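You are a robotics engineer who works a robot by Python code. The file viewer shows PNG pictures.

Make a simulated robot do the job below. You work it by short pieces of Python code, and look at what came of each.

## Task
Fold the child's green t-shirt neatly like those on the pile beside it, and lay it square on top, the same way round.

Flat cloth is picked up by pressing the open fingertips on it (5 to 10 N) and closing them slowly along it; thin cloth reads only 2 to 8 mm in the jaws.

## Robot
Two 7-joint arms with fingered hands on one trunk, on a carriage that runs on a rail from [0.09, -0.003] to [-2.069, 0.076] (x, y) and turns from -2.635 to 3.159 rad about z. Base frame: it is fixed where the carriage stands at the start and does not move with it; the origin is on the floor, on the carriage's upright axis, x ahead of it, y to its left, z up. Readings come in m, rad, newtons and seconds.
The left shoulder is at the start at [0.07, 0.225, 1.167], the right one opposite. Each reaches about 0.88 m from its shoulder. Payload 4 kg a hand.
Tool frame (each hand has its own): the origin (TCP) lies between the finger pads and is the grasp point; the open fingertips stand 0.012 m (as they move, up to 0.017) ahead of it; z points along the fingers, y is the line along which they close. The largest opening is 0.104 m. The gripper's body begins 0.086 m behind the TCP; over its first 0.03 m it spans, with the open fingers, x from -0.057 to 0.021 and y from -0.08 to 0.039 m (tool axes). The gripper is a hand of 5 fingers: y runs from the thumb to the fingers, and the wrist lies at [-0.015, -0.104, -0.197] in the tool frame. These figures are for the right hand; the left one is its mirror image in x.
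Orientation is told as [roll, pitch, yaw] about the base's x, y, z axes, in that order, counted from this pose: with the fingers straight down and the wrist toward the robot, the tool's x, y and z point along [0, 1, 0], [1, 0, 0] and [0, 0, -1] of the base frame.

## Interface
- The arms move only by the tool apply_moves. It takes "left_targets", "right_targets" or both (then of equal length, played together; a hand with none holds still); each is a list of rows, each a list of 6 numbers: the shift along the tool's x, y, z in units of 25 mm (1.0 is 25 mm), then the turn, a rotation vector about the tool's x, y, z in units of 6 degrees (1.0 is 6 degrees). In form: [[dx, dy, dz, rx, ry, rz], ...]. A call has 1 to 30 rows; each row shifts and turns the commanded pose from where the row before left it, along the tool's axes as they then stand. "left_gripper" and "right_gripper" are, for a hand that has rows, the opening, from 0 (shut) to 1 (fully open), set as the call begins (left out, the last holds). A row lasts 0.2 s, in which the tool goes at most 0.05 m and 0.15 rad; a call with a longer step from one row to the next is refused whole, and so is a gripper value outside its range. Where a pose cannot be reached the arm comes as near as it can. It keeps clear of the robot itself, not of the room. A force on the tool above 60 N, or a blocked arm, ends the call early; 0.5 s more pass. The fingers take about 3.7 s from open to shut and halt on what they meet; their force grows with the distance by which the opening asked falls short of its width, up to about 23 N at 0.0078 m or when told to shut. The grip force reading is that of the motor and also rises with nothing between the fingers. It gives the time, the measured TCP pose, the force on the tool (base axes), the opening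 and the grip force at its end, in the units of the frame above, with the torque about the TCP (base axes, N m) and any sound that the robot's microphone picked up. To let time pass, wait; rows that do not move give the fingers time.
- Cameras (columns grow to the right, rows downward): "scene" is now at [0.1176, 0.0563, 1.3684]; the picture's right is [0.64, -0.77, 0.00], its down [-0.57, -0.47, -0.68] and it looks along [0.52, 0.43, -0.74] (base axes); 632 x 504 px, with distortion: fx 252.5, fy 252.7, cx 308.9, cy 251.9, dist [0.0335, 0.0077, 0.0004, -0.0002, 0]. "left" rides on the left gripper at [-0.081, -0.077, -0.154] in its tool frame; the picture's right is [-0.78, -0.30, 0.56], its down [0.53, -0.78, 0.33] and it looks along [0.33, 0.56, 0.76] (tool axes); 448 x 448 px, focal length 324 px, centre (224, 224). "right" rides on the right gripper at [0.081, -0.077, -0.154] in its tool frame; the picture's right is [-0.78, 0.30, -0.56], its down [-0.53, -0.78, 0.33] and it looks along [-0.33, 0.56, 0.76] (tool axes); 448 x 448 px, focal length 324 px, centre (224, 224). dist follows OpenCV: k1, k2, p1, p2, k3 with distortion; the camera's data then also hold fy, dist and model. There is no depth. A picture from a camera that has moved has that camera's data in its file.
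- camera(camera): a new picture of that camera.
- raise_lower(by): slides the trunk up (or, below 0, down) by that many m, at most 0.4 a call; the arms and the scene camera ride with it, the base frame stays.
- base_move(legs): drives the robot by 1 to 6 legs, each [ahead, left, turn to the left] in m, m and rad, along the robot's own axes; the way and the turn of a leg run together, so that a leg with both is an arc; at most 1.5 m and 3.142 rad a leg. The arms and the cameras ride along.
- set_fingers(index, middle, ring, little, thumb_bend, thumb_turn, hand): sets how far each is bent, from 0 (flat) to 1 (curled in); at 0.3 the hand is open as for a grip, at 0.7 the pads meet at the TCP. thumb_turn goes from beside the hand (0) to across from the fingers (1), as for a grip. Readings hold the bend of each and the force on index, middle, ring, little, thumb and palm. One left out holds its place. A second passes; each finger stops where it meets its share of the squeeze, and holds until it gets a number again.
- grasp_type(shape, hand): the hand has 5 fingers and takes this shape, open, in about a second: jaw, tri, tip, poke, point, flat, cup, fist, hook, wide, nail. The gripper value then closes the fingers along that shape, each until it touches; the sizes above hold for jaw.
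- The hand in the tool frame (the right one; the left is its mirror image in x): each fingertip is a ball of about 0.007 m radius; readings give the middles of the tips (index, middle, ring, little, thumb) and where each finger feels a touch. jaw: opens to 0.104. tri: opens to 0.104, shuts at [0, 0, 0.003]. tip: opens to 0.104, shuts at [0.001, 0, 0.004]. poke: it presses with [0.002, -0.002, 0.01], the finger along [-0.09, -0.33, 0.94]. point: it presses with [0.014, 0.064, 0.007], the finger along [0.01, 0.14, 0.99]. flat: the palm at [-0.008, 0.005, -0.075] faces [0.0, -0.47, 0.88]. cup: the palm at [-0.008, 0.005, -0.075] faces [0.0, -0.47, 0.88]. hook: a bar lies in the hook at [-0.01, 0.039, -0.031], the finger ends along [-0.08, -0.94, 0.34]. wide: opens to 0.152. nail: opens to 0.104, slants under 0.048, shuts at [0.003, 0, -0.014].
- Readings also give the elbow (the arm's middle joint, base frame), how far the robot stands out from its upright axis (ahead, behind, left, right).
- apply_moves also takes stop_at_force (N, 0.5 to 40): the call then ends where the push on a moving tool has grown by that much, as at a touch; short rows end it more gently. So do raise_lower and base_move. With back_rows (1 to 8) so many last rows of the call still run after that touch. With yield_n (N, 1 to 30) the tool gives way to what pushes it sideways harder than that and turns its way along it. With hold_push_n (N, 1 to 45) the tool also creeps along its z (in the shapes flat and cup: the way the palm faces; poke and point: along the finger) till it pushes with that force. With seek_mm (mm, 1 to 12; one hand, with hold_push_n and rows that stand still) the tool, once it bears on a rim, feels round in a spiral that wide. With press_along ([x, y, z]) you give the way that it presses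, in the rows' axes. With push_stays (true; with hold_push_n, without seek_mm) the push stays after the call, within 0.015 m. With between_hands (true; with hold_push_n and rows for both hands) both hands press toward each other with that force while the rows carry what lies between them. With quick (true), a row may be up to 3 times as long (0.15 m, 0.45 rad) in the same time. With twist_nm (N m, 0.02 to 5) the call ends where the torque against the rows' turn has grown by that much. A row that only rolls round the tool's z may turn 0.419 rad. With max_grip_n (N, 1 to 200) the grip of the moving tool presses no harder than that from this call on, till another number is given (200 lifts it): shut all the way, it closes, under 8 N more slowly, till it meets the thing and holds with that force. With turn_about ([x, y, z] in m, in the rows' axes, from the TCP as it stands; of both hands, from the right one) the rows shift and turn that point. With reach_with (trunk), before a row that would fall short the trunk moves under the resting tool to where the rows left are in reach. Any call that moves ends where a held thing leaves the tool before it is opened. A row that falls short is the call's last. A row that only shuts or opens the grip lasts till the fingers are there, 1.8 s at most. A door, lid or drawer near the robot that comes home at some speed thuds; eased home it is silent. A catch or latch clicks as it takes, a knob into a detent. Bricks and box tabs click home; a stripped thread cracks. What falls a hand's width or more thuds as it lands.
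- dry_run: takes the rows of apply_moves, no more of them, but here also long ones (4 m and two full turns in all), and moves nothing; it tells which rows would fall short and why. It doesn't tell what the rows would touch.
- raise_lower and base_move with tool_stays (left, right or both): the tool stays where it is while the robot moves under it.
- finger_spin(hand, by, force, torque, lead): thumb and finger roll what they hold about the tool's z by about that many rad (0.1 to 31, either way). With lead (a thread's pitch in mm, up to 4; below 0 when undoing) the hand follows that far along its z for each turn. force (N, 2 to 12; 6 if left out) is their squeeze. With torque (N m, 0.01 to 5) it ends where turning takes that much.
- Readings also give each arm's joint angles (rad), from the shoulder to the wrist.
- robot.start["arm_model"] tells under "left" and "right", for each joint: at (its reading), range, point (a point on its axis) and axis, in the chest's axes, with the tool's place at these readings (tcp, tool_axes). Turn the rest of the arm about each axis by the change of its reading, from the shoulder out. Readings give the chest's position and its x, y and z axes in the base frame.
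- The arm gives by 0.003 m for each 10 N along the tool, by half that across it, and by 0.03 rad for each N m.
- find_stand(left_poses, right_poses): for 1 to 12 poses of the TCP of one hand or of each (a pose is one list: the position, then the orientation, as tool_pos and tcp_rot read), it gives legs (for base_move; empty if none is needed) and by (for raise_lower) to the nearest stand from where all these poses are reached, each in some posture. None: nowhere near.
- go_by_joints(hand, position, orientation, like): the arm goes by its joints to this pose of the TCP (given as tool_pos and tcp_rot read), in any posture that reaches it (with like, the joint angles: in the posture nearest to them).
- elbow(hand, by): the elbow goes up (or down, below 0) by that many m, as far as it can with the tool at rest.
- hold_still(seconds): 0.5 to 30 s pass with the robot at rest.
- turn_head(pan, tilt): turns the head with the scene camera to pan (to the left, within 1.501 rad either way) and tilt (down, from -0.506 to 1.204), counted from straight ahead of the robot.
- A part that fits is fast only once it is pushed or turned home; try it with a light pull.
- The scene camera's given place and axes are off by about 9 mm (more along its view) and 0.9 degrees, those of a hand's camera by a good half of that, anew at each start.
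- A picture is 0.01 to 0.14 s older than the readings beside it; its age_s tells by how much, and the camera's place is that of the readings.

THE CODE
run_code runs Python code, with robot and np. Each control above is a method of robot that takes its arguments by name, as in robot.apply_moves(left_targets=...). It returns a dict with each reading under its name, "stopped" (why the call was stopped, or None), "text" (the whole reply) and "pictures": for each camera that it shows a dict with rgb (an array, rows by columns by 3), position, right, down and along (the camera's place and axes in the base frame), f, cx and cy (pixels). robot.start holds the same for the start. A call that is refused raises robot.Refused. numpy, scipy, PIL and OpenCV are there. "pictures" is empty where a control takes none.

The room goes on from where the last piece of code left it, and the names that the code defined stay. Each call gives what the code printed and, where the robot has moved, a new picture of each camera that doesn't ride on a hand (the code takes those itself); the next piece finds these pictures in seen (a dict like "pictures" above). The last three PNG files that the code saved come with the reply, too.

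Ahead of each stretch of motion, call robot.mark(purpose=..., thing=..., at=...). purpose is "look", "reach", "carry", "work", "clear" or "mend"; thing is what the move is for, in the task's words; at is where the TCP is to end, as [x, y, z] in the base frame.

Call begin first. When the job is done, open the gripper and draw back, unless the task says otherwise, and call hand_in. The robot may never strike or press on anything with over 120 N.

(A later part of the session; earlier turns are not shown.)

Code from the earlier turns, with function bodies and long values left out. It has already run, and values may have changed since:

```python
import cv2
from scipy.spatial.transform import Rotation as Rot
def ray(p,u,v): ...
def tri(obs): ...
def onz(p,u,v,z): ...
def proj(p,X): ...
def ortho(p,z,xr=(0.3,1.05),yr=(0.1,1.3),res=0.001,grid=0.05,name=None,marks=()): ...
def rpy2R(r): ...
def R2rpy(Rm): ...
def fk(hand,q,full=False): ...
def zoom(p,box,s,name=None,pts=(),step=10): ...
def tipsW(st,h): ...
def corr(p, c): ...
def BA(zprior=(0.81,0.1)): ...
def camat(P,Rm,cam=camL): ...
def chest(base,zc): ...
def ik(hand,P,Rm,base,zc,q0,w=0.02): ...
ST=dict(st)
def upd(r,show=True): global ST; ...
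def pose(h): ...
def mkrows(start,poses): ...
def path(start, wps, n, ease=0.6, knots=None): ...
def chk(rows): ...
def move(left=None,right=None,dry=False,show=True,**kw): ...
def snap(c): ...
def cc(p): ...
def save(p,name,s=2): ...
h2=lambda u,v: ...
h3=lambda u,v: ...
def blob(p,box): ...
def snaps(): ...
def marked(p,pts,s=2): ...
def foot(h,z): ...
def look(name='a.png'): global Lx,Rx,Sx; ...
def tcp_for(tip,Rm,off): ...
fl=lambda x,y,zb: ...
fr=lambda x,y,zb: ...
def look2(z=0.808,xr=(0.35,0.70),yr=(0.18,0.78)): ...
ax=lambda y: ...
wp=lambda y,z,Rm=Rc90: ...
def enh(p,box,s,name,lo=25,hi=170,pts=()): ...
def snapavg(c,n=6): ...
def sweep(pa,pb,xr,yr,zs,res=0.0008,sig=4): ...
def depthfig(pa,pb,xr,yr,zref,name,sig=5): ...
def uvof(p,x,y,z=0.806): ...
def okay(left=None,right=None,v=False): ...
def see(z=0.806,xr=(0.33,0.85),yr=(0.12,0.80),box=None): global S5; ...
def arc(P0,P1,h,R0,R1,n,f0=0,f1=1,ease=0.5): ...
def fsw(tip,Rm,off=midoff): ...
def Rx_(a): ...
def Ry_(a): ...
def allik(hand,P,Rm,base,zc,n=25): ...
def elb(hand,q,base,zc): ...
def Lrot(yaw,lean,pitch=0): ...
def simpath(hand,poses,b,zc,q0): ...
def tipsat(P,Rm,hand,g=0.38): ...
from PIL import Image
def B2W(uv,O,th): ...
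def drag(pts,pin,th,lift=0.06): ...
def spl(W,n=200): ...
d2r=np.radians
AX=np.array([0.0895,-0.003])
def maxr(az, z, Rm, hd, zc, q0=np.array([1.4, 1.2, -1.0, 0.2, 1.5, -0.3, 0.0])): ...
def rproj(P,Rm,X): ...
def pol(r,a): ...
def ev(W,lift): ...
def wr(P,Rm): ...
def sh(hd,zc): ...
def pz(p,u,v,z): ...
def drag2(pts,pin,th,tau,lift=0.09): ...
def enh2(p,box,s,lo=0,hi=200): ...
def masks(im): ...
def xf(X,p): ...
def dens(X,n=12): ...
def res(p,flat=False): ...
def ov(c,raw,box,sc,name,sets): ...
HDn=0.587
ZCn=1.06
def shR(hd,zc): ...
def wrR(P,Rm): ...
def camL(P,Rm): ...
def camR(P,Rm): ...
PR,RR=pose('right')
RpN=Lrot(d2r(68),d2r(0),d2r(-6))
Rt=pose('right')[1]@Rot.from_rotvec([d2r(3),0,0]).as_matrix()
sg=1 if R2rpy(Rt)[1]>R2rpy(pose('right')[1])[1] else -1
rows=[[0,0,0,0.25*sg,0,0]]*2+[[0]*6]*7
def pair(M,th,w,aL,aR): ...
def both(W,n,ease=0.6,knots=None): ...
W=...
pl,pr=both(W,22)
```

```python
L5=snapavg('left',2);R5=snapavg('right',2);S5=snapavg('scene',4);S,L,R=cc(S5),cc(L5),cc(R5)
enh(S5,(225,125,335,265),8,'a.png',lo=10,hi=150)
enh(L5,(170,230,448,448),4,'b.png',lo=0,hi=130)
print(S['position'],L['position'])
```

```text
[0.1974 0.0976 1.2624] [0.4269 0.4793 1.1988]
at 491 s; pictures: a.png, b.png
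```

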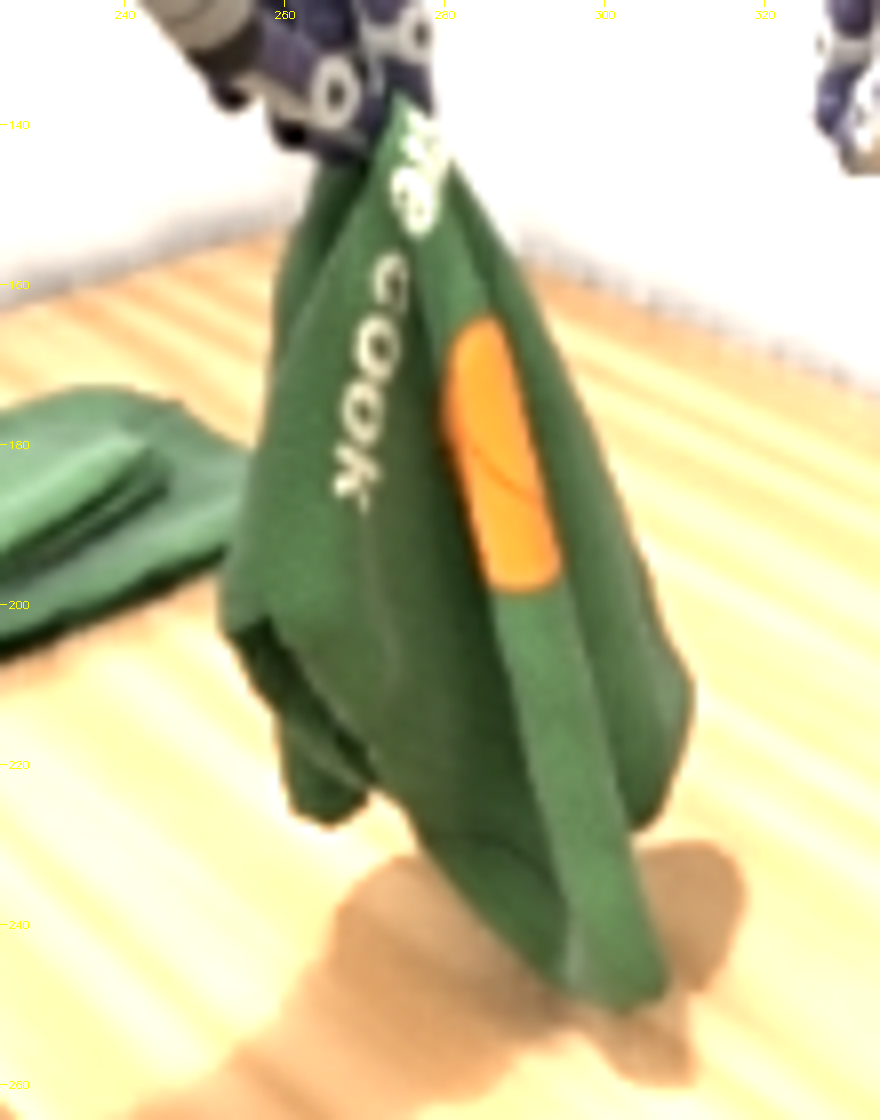

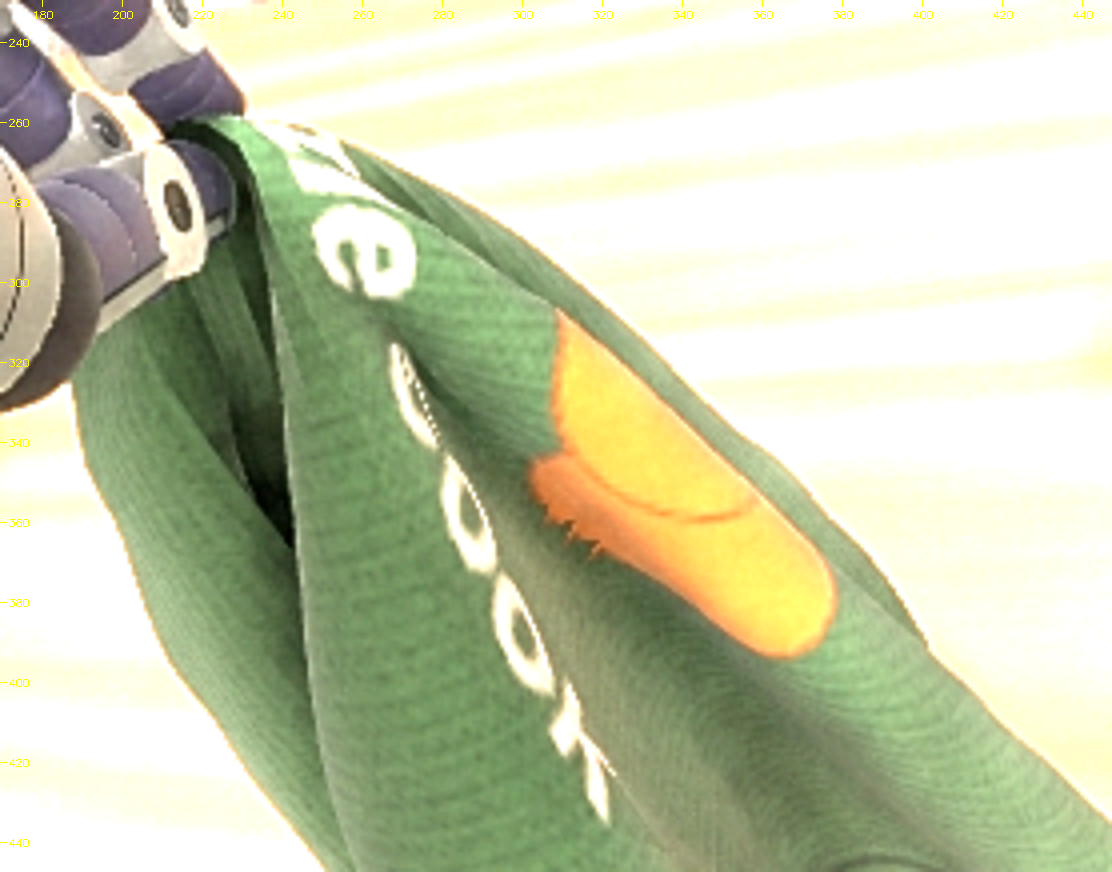

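```python
P=pose('left')[0]
k1=tri([(S,270,188),(L,321,435)]);k2=tri([(S,266,186),(L,308,415)]);o2_=tri([(S,269.5,176.5),(L,301,388)]);o1_=tri([(S,271.3,167),(L,286,358)]);e_=tri([(S,276,150),(L,260,292),(R,35,187)])
for n,v in dict(k1=k1,k2=k2,o2=o2_,o1=o1_,e=e_).items(): print(n,v[0].round(3),np.round(v[1],4))
# fold edge: scene silhouette point against left silhouette line
def edge(su,sv,line):
    best=min(((tri([(S,su,sv),(L,*(np.array(line[0])+t*(np.array(line[1])-np.array(line[0]))))]),t) for t in np.linspace(-0.5,2,101)),key=lambda x:x[0][1][0]);return best[0][0].round(3),round(best[1],2)
print(edge(258,175,[(243,370),(257,445)]),edge(255,188,[(243,370),(257,445)]),edge(252,200,[(243,370),(257,445)]))
for d in (0.135,0.145,0.155):
    o,dd=ray(S,252.5,203);b=dd@(o-P);c=(o-P)@(o-P)-d*d;t=-b-np.sqrt(b*b-c);t2=-b+np.sqrt(b*b-c);print(d,(o+t*dd).round(3),(o+t2*dd).round(3))
print('pump',tri([(S,290,198),(L,370,393),(R,22,345)]))
```

```text
k1 [0.506 0.533 1.   ] [0.0026 0.0026]
k2 [0.51  0.541 1.003] [0.0036 0.0036]
o2 [0.517 0.537 1.023] [0.0013 0.0013]
o1 [0.525 0.539 1.041] [0.0004 0.0004]
e [0.548 0.545 1.071] [0.0011 0.0009 0.0003]
(array([0.506, 0.567, 1.021]), np.float64(0.6)) (array([0.497, 0.575, 0.99 ]), np.float64(1.12)) (array([0.487, 0.581, 0.96 ]), np.float64(1.62))
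code172:9: RuntimeWarning: invalid value encountered in sqrt
  o,dd=ray(S,252.5,203);b=dd@(o-P);c=(o-P)@(o-P)-d*d;t=-b-np.sqrt(b*b-c);t2=-b+np.sqrt(b*b-c);print(d,(o+t*dd).round(3),(o+t2*dd).round(3))
0.135 [nan nan nan] [nan nan nan]
0.145 [0.445 0.51  0.997] [0.485 0.578 0.954]
0.155 [0.433 0.491 1.01 ] [0.497 0.597 0.941]
pump (array([0.5466, 0.5079, 0.9657]), [np.float64(0.003112585210945786), np.float64(0.004031569739298029), np.float64(0.0044969901247637655)])
at 491 s; pictures: none, as the robot has not moved
```

```python
PL,RL=pose('left');PR,RR=pose('right')
W=[(np.array([0.62,0.555,1.085]),Lrot(*d2r((42,0,-30)))),
   (np.array([0.675,0.55,1.07]),Lrot(*d2r((66,8,-32))))]
pl=path((PL,RL),W,13,ease=0.7)
pr=path((PR,RR),[(np.array([0.635,0.33,1.01]),Lrot(*d2r((58,6,-15)))),(np.array([0.60,0.27,0.94]),Lrot(*d2r((62,3,-10))))],13,ease=0.3)
print(chk(mkrows((PL,RL),pl)),chk(mkrows((PR,RR),pr)),[round(np.linalg.norm(wr(*a)-camR(*b)),2) for a,b in zip(pl,pr)],[round(np.linalg.norm(camL(*a)-wrR(*b)),2) for a,b in zip(pl,pr)],[round(np.linalg.norm(camL(*a)-camR(*b)),2) for a,b in zip(pl,pr)])
W2=[(np.array([0.625,0.555,1.02]),Lrot(*d2r((68,8,-34)))),
    (np.array([0.55,0.565,0.945]),Lrot(*d2r((60,6,-36)))),
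    (np.array([0.485,0.575,0.895]),Lrot(*d2r((35,0,-36)))),
    (np.array([0.455,0.585,0.872]),Lrot(*d2r((10,-8,-32))))]
pl2=path(pl[-1],W2,17,ease=0.6)
print(chk(mkrows((PL,RL),pl+pl2)),[round(np.linalg.norm(camL(*a)-camR(*pr[-1])),2) for a in pl2],[round(np.linalg.norm(wr(*a)-camR(*pr[-1])),2) for a in pl2])
print(okay(left=pl+pl2,right=pr+[pr[-1]]*17))
```

```text
(np.float64(0.0139), np.float64(0.108)) (np.float64(0.0213), np.float64(0.03)) [np.float64(0.25), np.float64(0.24), np.float64(0.23), np.float64(0.22), np.float64(0.21), np.float64(0.19), np.float64(0.18), np.float64(0.17), np.float64(0.17), np.float64(0.18), np.float64(0.19), np.float64(0.2), np.float64(0.22)] [np.float64(0.24), np.float64(0.24), np.float64(0.24), np.float64(0.23), np.float64(0.22), np.float64(0.21), np.float64(0.21), np.float64(0.21), np.float64(0.22), np.float64(0.24), np.float64(0.25), np.float64(0.27), np.float64(0.28)] [np.float64(0.14), np.float64(0.13), np.float64(0.13), np.float64(0.12), np.float64(0.12), np.float64(0.12), np.float64(0.14), np.float64(0.15), np.float64(0.18), np.float64(0.21), np.float64(0.23), np.float64(0.26), np.float64(0.28)]
(np.float64(0.0355), np.float64(0.114)) [np.float64(0.27), np.float64(0.26), np.float64(0.24), np.float64(0.23), np.float64(0.21), np.float64(0.2), np.float64(0.2), np.float64(0.2), np.float64(0.21), np.float64(0.23), np.float64(0.25), np.float64(0.27), np.float64(0.29), np.float64(0.31), np.float64(0.32), np.float64(0.33), np.float64(0.34)] [np.float64(0.21), np.float64(0.2), np.float64(0.18), np.float64(0.17), np.float64(0.17), np.float64(0.18), np.float64(0.19), np.float64(0.23), np.float64(0.26), np.float64(0.3), np.float64(0.33), np.float64(0.36), np.float64(0.38), np.float64(0.4), np.float64(0.42), np.float64(0.43), np.float64(0.44)]
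True
at 491 s; pictures: scene
```

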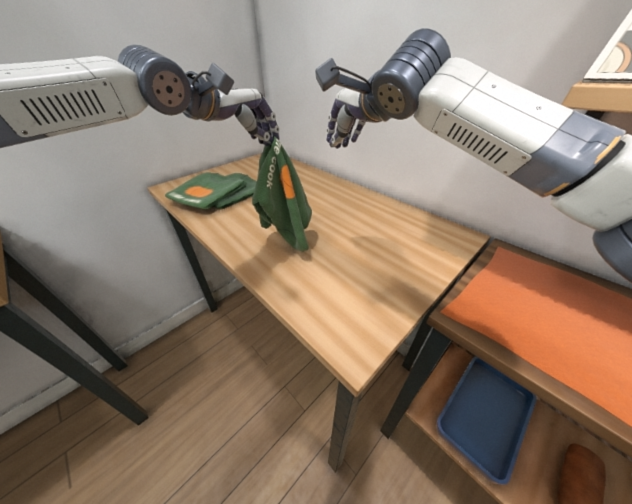

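```python
robot.mark(purpose='mend',thing="green t-shirt (turn its corner toward the right hand)",at=[0.675,0.55,1.07])
r=move(left=pl,right=pr,right_gripper=0.45)
look()
S5=snapavg('scene',3);S=cc(S5)
u,v=proj(S,np.array([[0.675,0.55,0.95]]))[0].astype(int)
enh(S5,(u-70,v-75,u+70,v+65),7,'b.png',lo=10,hi=170)
```

```text
t 493.7 stopped: None base [0.0899, -0.0027, 0.587] chest [0.0896, -0.0029, 1.0627]
  left [0.6752, 0.551, 1.0702] [0.168, -0.548, 1.063] F [0.3, -0.3, -0.9] w 0.0 g 23.3 ff [0.0, 0.0, 0.0, 0.1, 0.1, 0.0] q [1.991, 0.091, -2.028, 0.948, 0.941, -1.351, 1.401]
  right [0.5986, 0.2703, 0.9402] [0.054, -0.178, 1.065] F [-1.0, -0.1, 0.7] w 0.0456 g 0.1 ff [0.1, 0.1, 0.1, 0.0, 0.0, 0.0] q [1.525, 0.7, -1.354, 1.936, 1.058, -1.127, 0.843]
  >> left joints allow a turn about the tool's z of: [1.745, -0.524]
  >> right joints allow a turn about the tool's z of: [2.094, -2.793]
at 495 s; pictures: scene, a.png, b.png
```

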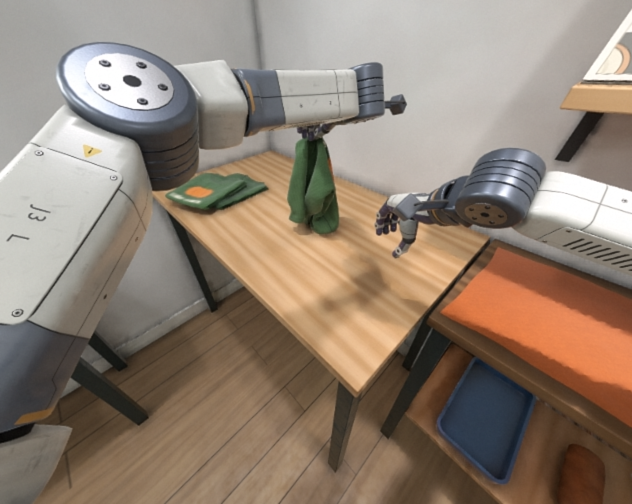

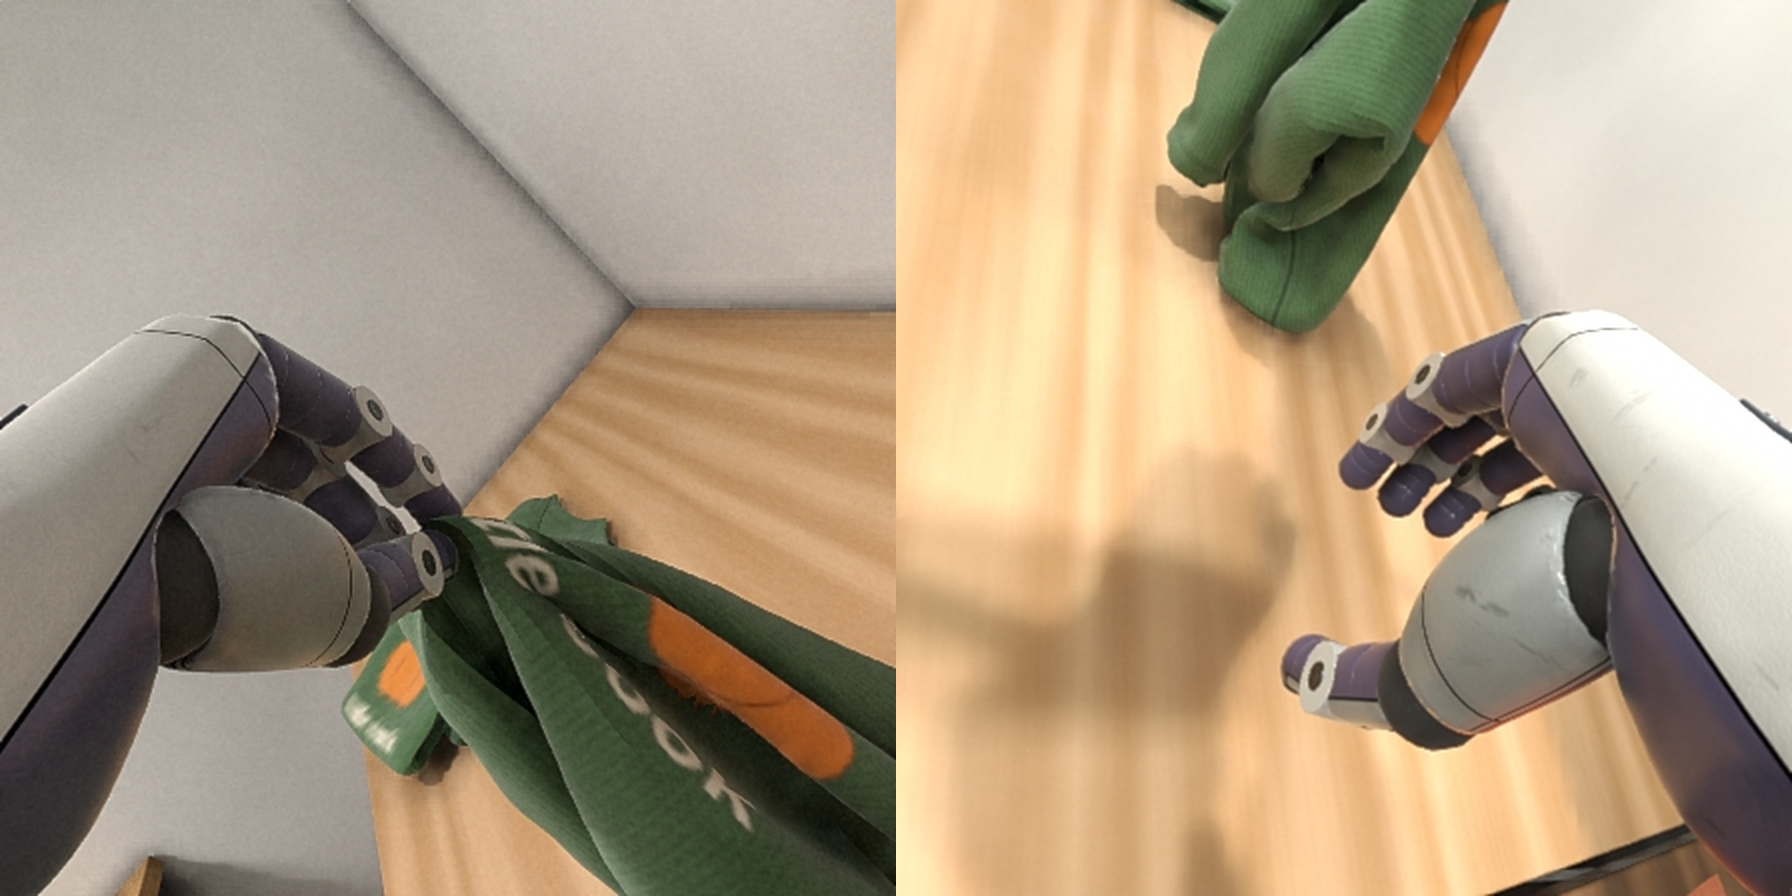

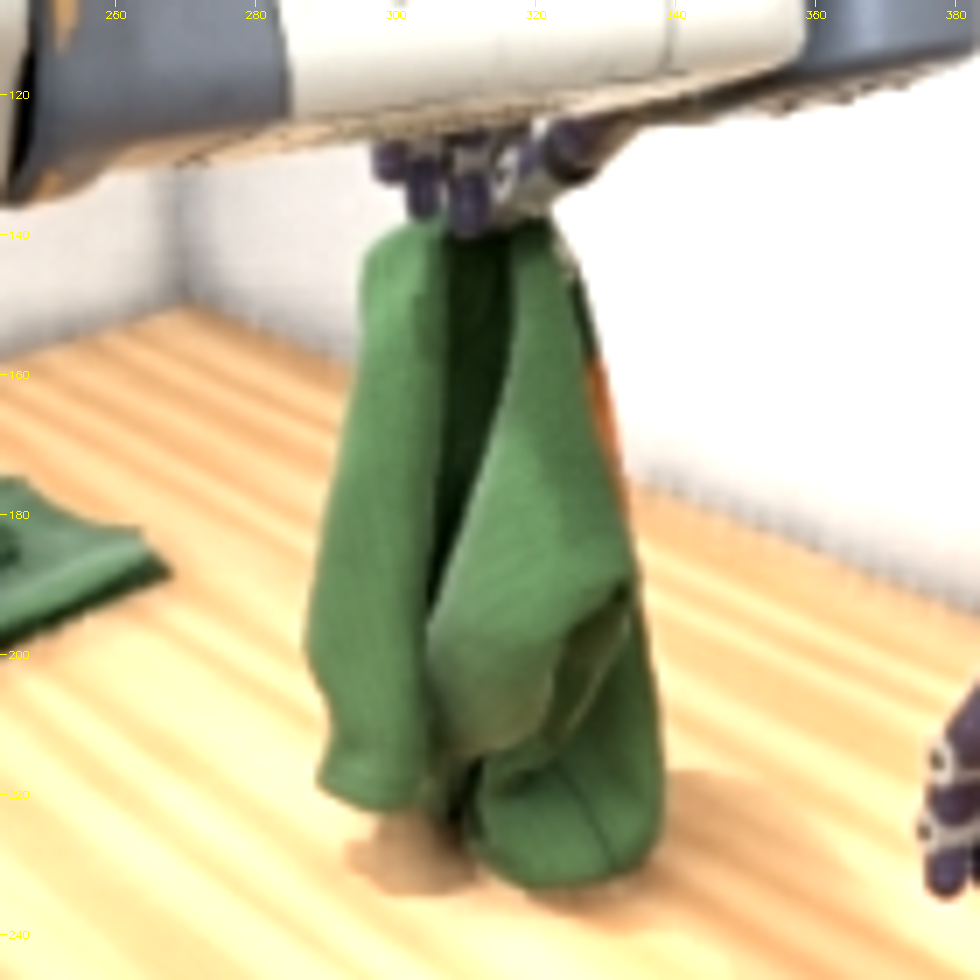

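```python
L5=snapavg('left',2);R5=snapavg('right',3);L,R=cc(L5),cc(R5)
enh(R5,(125,0,315,175),6,'a.png',lo=10,hi=190)
print('N',tri([(S,333,189.5),(R,250,64)]))
print('U inner',tri([(S,323.5,197),(R,222,67)]))
print('bottom half edge',tri([(S,319,212),(R,197,98)]))
print('underside bulge',tri([(S,304.5,198),(R,178,62)]))
print('k',tri([(L,375,414),(R,275,30)]))
print(R['position'])
```

```text
N (array([0.6609, 0.472 , 0.9641]), [np.float64(0.0015338711158832945), np.float64(0.001533871115883335)])
U inner (array([0.6536, 0.4972, 0.937 ]), [np.float64(0.0019022224049030454), np.float64(0.0019022224049027594)])
bottom half edge (array([0.6645, 0.5228, 0.8761]), [np.float64(0.0028048032684830962), np.float64(0.0028048032684833634)])
underside bulge (array([0.6431, 0.5606, 0.9005]), [np.float64(0.01045825708849215), np.float64(0.01045825708849228)])
k (array([0.6792, 0.4941, 0.992 ]), [np.float64(0.0023599445621404346), np.float64(0.0023599445621402845)])
[0.4842 0.2127 1.0801]
at 495 s; pictures: a.png
```

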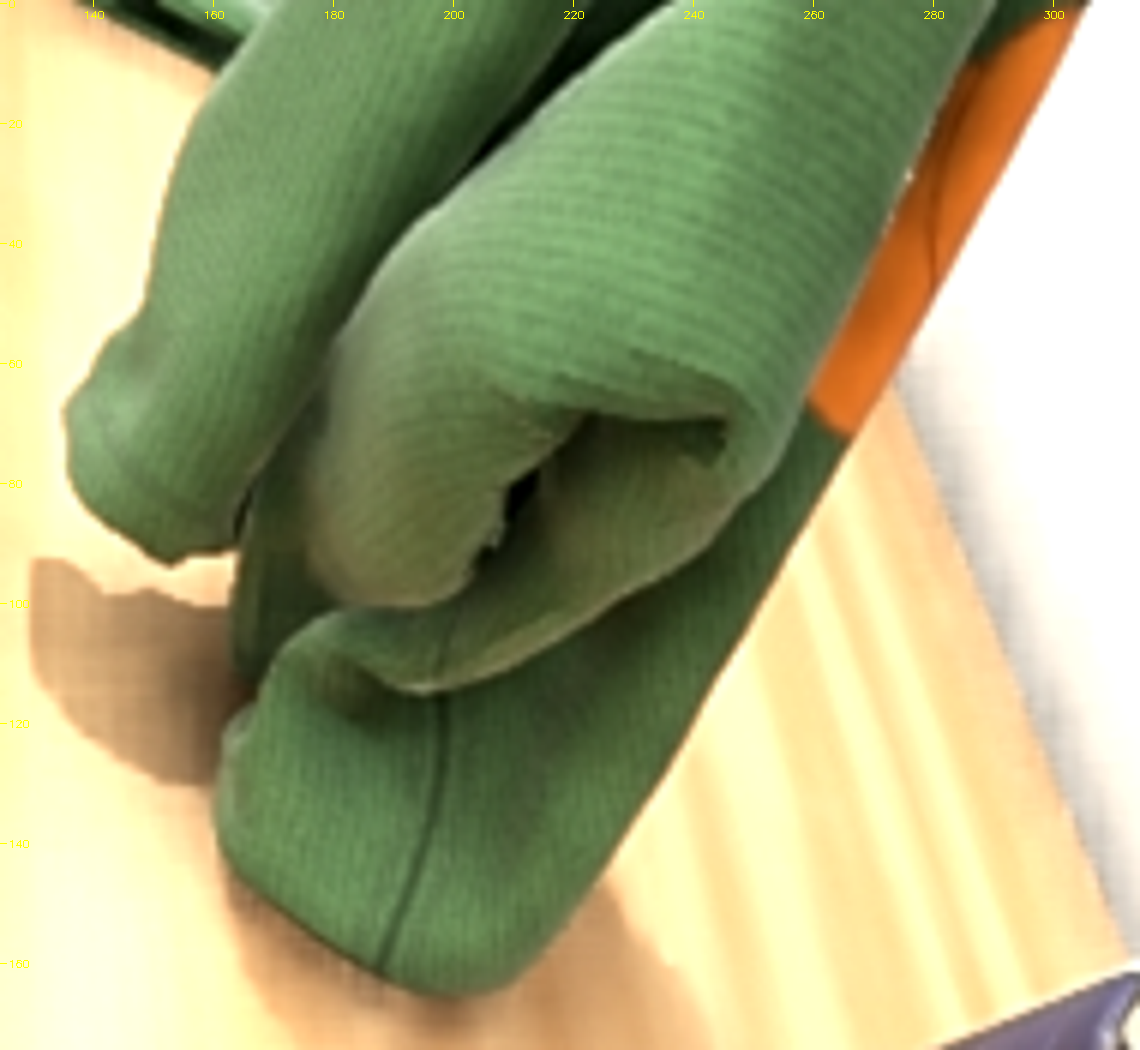

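```python
PL,RL=pose('left');PR,RR=pose('right')
Rg=Lrot(*d2r((-5,86,0)));print(Rg.round(2))
pre=np.array([0.659,0.425,0.968])
pr=path((PR,RR),[(np.array([0.635,0.33,0.955]),Lrot(*d2r((25,50,-5)))),(pre,Rg)],18)
print(chk(mkrows((PR,RR),pr)),[round(float(np.linalg.norm(wr(PL,RL)-camR(*b))),2) for b in pr],[round(float(np.linalg.norm(camL(PL,RL)-camR(*b))),2) for b in pr])
o=simpath('right',pr,(AX[0],AX[1],HDn),ZCn,ST['right_joint angles'])
for x in o[::4]+[o[-1]]: print(x[0].round(2),round(x[1],4),x[3].round(2))
fin=[(pre+np.array([0.002,0.022,0])*k,Rg) for k in (1,2,3)]
if okay(right=pr+fin):
    robot.mark(purpose='mend',thing="green t-shirt (take the near end of its fold)",at=[0.664,0.493,0.968])
    r=move(right=pr,right_gripper=0.66)
    look();print(ST['right_elbow'])
```

```text
[[ 0.01  1.    0.09]
 [ 0.07 -0.09  0.99]
 [ 1.    0.   -0.07]]
(np.float64(0.0146), np.float64(0.131)) [0.22, 0.21, 0.21, 0.2, 0.19, 0.18, 0.18, 0.17, 0.16, 0.16, 0.16, 0.16, 0.16, 0.16, 0.16, 0.16, 0.16, 0.16] [0.27, 0.27, 0.26, 0.25, 0.24, 0.23, 0.22, 0.21, 0.2, 0.19, 0.19, 0.19, 0.19, 0.19, 0.19, 0.19, 0.18, 0.18]
[ 1.52  0.71 -1.34  1.93  1.06 -1.12  0.87] 0.0 [ 0.61 -0.17  1.05]
[ 1.43  0.74 -1.27  1.91  1.01 -1.03  1.14] 0.0 [ 0.61 -0.18  1.03]
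[ 1.28  0.69 -1.16  1.86  0.84 -0.95  1.59] 0.0 [ 0.6  -0.17  0.99]
[ 1.02  0.52 -0.99  1.82  0.3  -0.89  2.1 ] 0.0 [ 0.58 -0.13  0.91]
[ 0.86  0.27 -0.88  1.67 -0.19 -0.86  2.41] 0.0 [ 0.53 -0.07  0.85]
[ 0.84  0.22 -0.86  1.64 -0.26 -0.86  2.46] 0.0 [ 0.52 -0.06  0.85]
t 499.1 stopped: None base [0.0899, -0.0027, 0.587] chest [0.0897, -0.0031, 1.0625]
  left [0.6754, 0.5497, 1.0701] [0.166, -0.548, 1.061] F [0.2, -0.1, -0.8] w 0.0 g 22.7 ff [0.0, 0.0, 0.0, 0.0, 0.0, 0.0] q [1.991, 0.091, -2.028, 0.951, 0.941, -1.353, 1.403]
  right [0.6581, 0.4253, 0.9674] [1.496, 0.003, -0.089] F [-1.9, -1.5, -0.6] w 0.0697 g 0.1 ff [0.0, 0.0, 0.0, 0.0, 0.1, 0.0] q [0.855, 0.234, -0.892, 1.637, -0.257, -0.866, 2.485]
  >> right joints allow a turn about the tool's z of: [2.269, -0.873]
[0.525, -0.062, 0.853]
at 499 s; pictures: scene, a.png
```

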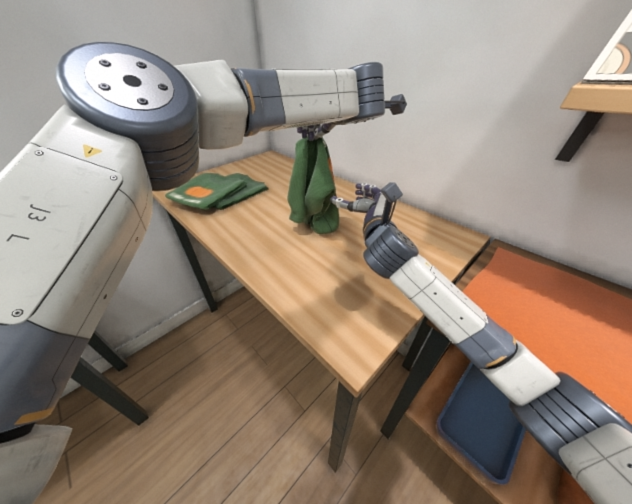

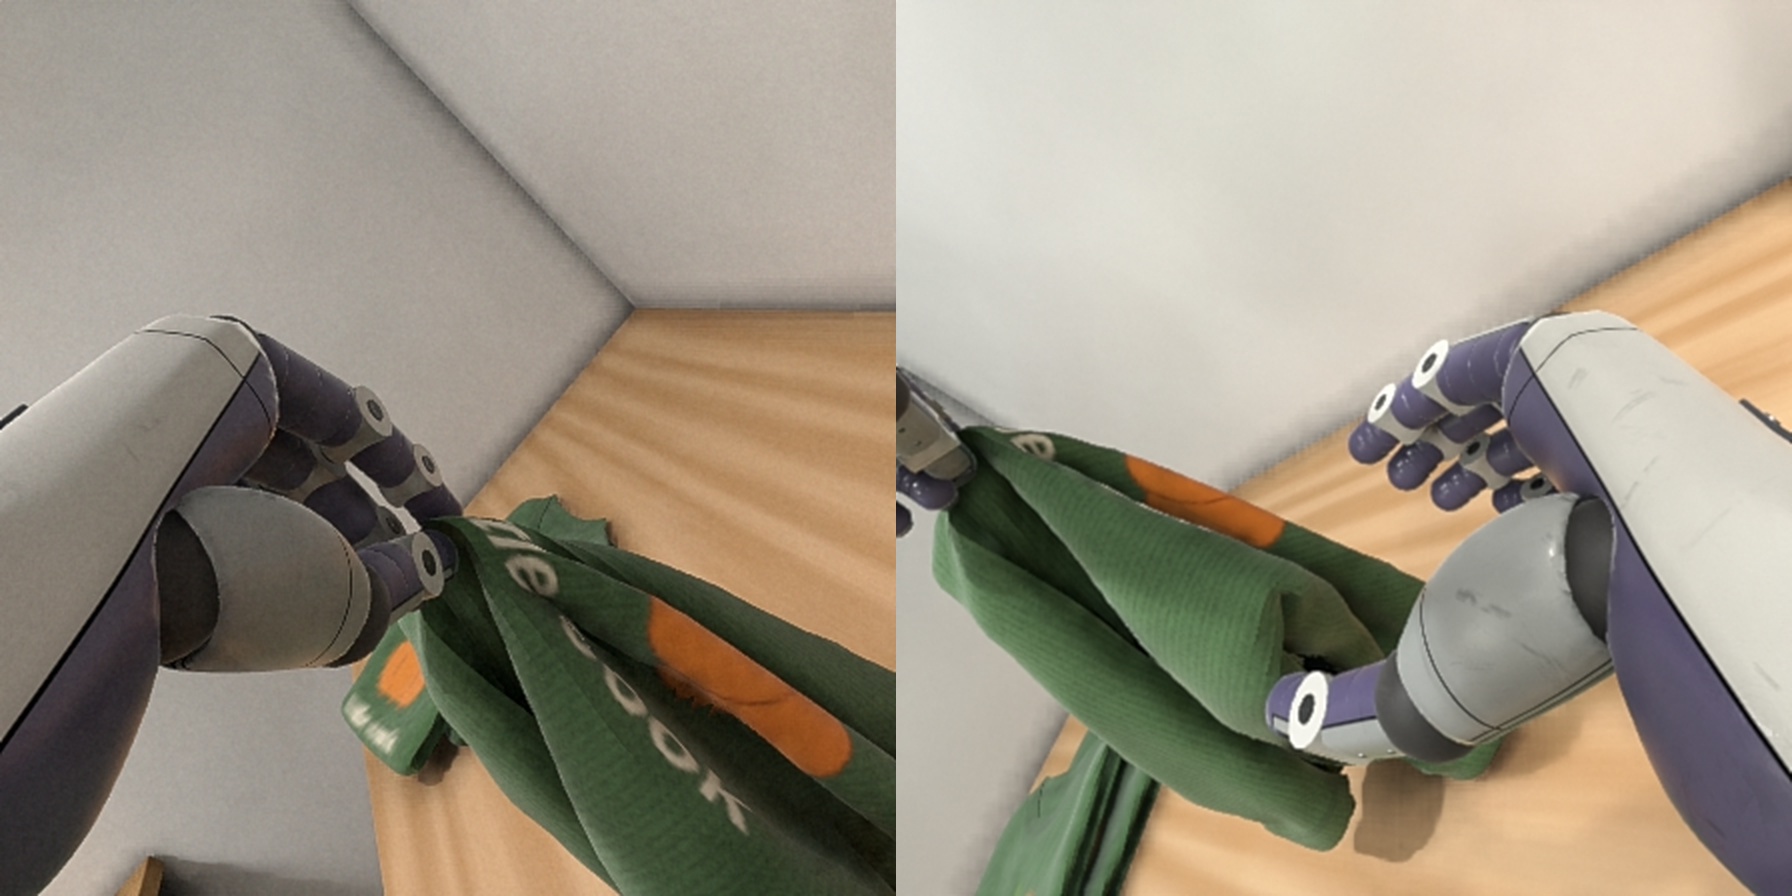

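```python
R6=cc(snapavg('right',2))
print('N',tri([(S,333,189.5),(R,250,64),(R6,189,294)]))
print('U inner',tri([(S,323.5,197),(R,222,67),(R6,192,327)]))
print('top half edge',tri([(R,243,88),(R6,217,291)]))
PR,RR=pose('right')
tgt=np.array([0.662,0.494,0.967])
print(proj(R6,tipsat(tgt,Rg,'right',0.66)).round(), proj(R6,tgt[None]).round())
im=cv2.resize(Rx['rgb'],(896,896),interpolation=cv2.INTER_CUBIC)
for u,v in proj(R6,np.vstack([tipsat(tgt,Rg,'right',0.66),tgt])): cv2.circle(im,(int(2*u),int(2*v)),4,(255,0,0),-1)
Image.fromarray(im).save('a.png')
```

```text
N (array([0.6618, 0.4729, 0.9637]), [np.float64(0.0017063872861243074), np.float64(0.0013895201828725227), np.float64(0.00034160486674092227)])
U inner (array([0.6527, 0.4965, 0.9383]), [np.float64(0.0025255397690511563), np.float64(0.0014761573974154802), np.float64(0.0015558747316850624)])
top half edge (array([0.6889, 0.4953, 0.9287]), [np.float64(0.0002335094551711597), np.float64(0.00023350945517136183)])
[[182. 248.]
 [198. 259.]
 [217. 268.]
 [143. 356.]] [[169. 298.]]
at 499 s; pictures: a.png
```

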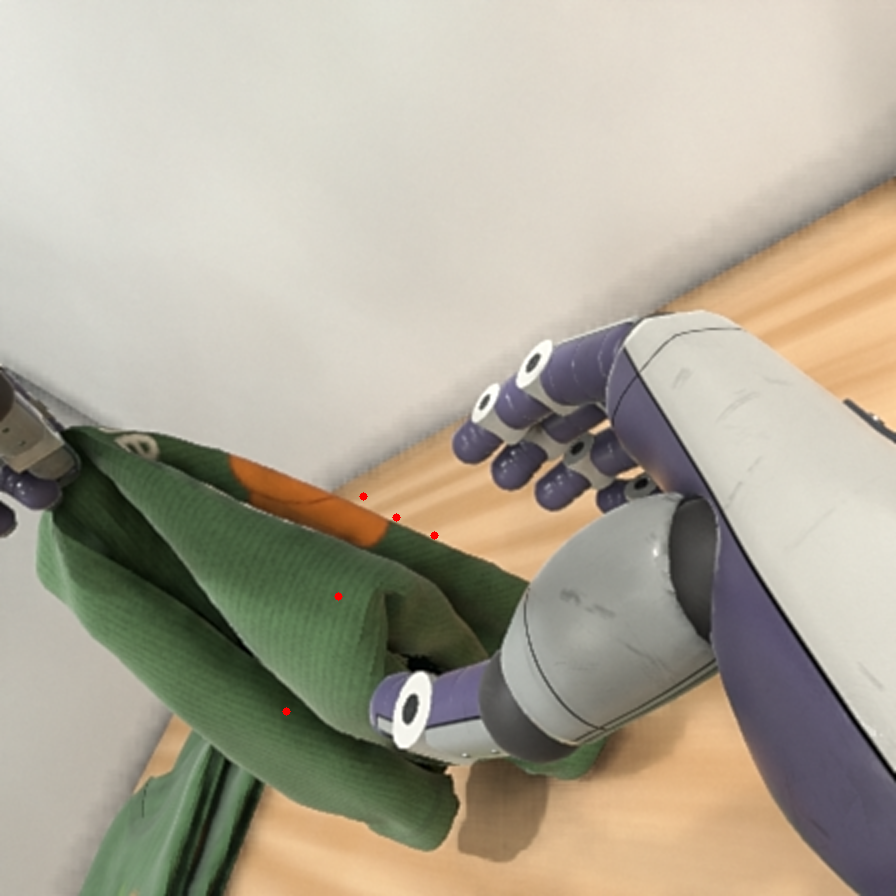

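```python
tgt=np.array([0.666,0.495,0.966])
pr=path(pose('right'),[(tgt,Rg)],6)
r=move(right=pr)
r=upd(robot.apply_moves(right_targets=[[0]*6]*12,right_gripper=0))
look();print(ST['right_elbow'])
```

```text
t 500.6 stopped: None base [0.0899, -0.0027, 0.587] chest [0.0896, -0.003, 1.0622]
  left [0.6752, 0.5498, 1.0699] [0.166, -0.548, 1.061] F [0.2, -0.1, -0.9] w 0.0 g 22.5 ff [0.0, 0.1, 0.1, 0.0, 0.0, 0.0] q [1.993, 0.091, -2.028, 0.951, 0.941, -1.353, 1.403]
  right [0.6662, 0.4958, 0.9655] [1.501, -0.002, -0.087] F [-1.8, -1.7, -0.5] w 0.0697 g 0.0 ff [0.0, 0.1, 0.0, 0.0, 0.0, 0.1] q [0.944, 0.051, -0.899, 1.333, -0.34, -0.759, 2.532]
  >> right joints allow a turn about the tool's z of: [2.793, -0.698]
t 506.0 stopped: None base [0.0899, -0.0027, 0.587] chest [0.0897, -0.0032, 1.0622]
  left [0.6753, 0.5496, 1.07] [0.166, -0.548, 1.061] F [0.3, 0.0, -0.9] w 0.0 g 22.9 ff [0.0, 0.0, 0.0, 0.1, 0.1, 0.0] q [1.993, 0.093, -2.028, 0.951, 0.941, -1.353, 1.403]
  right [0.6664, 0.4953, 0.9654] [1.501, -0.002, -0.087] F [-2.0, -1.4, -0.5] w 0.0 g 23.2 ff [0.0, 0.0, 0.1, 0.0, 0.0, 0.0] q [0.942, 0.051, -0.899, 1.333, -0.34, -0.759, 2.532]
  >> right joints allow a turn about the tool's z of: [2.793, -0.698]
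[0.509, 0.002, 0.872]
at 506 s; pictures: scene, a.png
```

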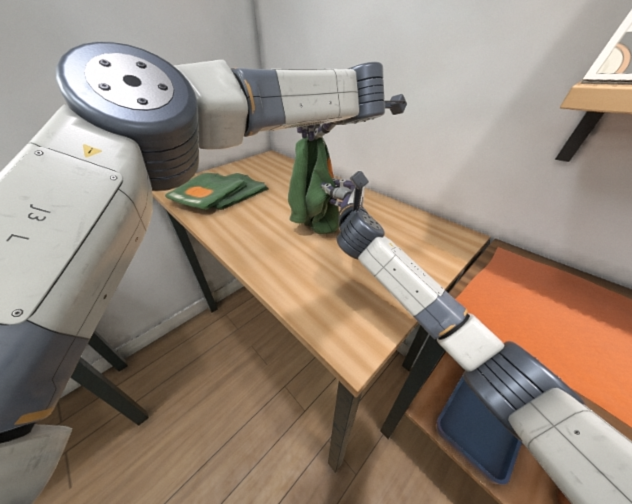

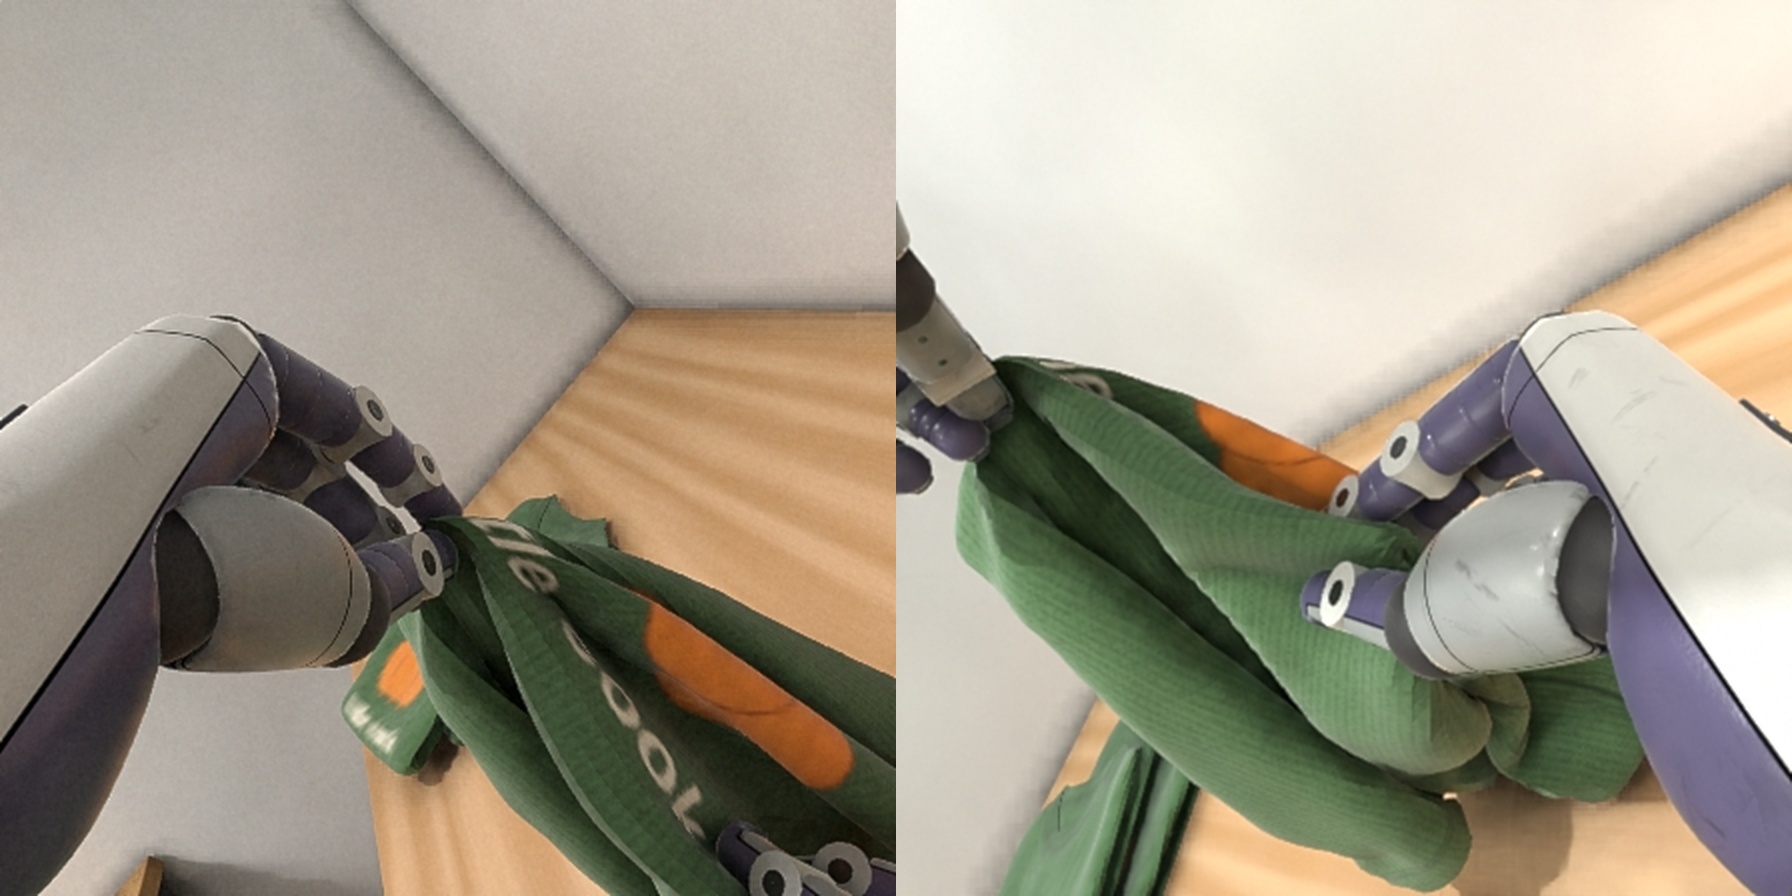

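```python
A=lambda p,a:(np.array(p,float),Lrot(*d2r(a)))
W=[(A((0.665,0.545,1.08),(38,-3,-30)),A((0.668,0.475,0.985),(3,78,0))),
   (A((0.655,0.53,1.085),(14,-12,-27)),A((0.672,0.427,1.03),(12,60,-3))),
   (A((0.645,0.508,1.085),(5,-15,-25)),A((0.676,0.391,1.083),(20,40,-8)))]
pl,pr=both(W,20,knots=[0,0.35,0.68,1])
print([round(float(np.linalg.norm(wr(*a)-camR(*b))),2) for a,b in zip(pl,pr)],[round(float(np.linalg.norm(camL(*a)-wrR(*b))),2) for a,b in zip(pl,pr)])
o=simpath('right',pr,(AX[0],AX[1],HDn),ZCn,ST['right_joint angles'])
for x in o[::5]+[o[-1]]: print(x[0].round(2),round(x[1],4),x[3].round(2))
if okay(left=pl,right=pr):
    robot.mark(purpose='mend',thing="green t-shirt (hang out its pleats)",at=[0.66,0.45,1.085])
    r=move(left=pl,right=pr)
    look();print(ST['left_elbow'],ST['right_elbow'])
    S5=snapavg('scene',3);S=cc(S5)
    u,v=proj(S,np.array([[0.66,0.45,0.96]]))[0].astype(int)
    enh(S5,(u-80,v-85,u+80,v+75),6,'b.png',lo=10,hi=170)
```

```text
step (np.float64(0.0042), np.float64(0.093)) (np.float64(0.015), np.float64(0.068)) gap [0.119 0.12  0.119 0.117 0.118 0.119 0.121] cams 0.102
[0.13, 0.13, 0.13, 0.14, 0.14, 0.15, 0.16, 0.18, 0.19, 0.21, 0.22, 0.24, 0.25, 0.25, 0.25, 0.25, 0.25, 0.25, 0.25, 0.25] [0.25, 0.24, 0.23, 0.23, 0.22, 0.21, 0.21, 0.21, 0.21, 0.21, 0.22, 0.23, 0.23, 0.23, 0.23, 0.23, 0.23, 0.23, 0.23, 0.23]
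[ 0.95  0.06 -0.9   1.34 -0.31 -0.76  2.51] 0.0 [0.51 0.   0.87]
[ 1.03  0.16 -0.95  1.4  -0.04 -0.77  2.36] 0.0 [ 0.54 -0.02  0.9 ]
[ 1.24  0.32 -1.04  1.51  0.45 -0.92  2.03] 0.0 [ 0.58 -0.05  0.96]
[ 1.46  0.38 -1.08  1.5   0.77 -1.15  1.7 ] 0.0 [ 0.6  -0.06  1.03]
[ 1.57  0.37 -1.09  1.45  0.87 -1.25  1.55] 0.0 [ 0.6  -0.06  1.07]
t 510.5 stopped: None base [0.0899, -0.0026, 0.587] chest [0.0896, -0.0031, 1.0621]
  left [0.6449, 0.5085, 1.0853] [-0.286, -0.426, 0.209] F [0.1, 0.2, -0.4] w 0.0 g 23.1 ff [0.1, 0.0, 0.0, 0.1, 0.0, 0.0] q [1.874, 0.635, -1.634, 1.232, 1.798, -0.658, 0.255]
  right [0.6763, 0.3906, 1.0833] [0.709, -0.106, 0.26] F [-1.4, -0.7, -0.1] w 0.0 g 22.9 ff [0.0, 0.0, 0.0, 0.1, 0.0, 0.1] q [1.574, 0.374, -1.115, 1.452, 0.883, -1.236, 1.56]
  >> left joints allow a turn about the tool's z of: [1.047, -1.92]
  >> right joints allow a turn about the tool's z of: [1.571, -2.269]
[0.149, 0.529, 1.146] [0.601, -0.064, 1.072]
at 512 s; pictures: scene, a.png, b.png
```

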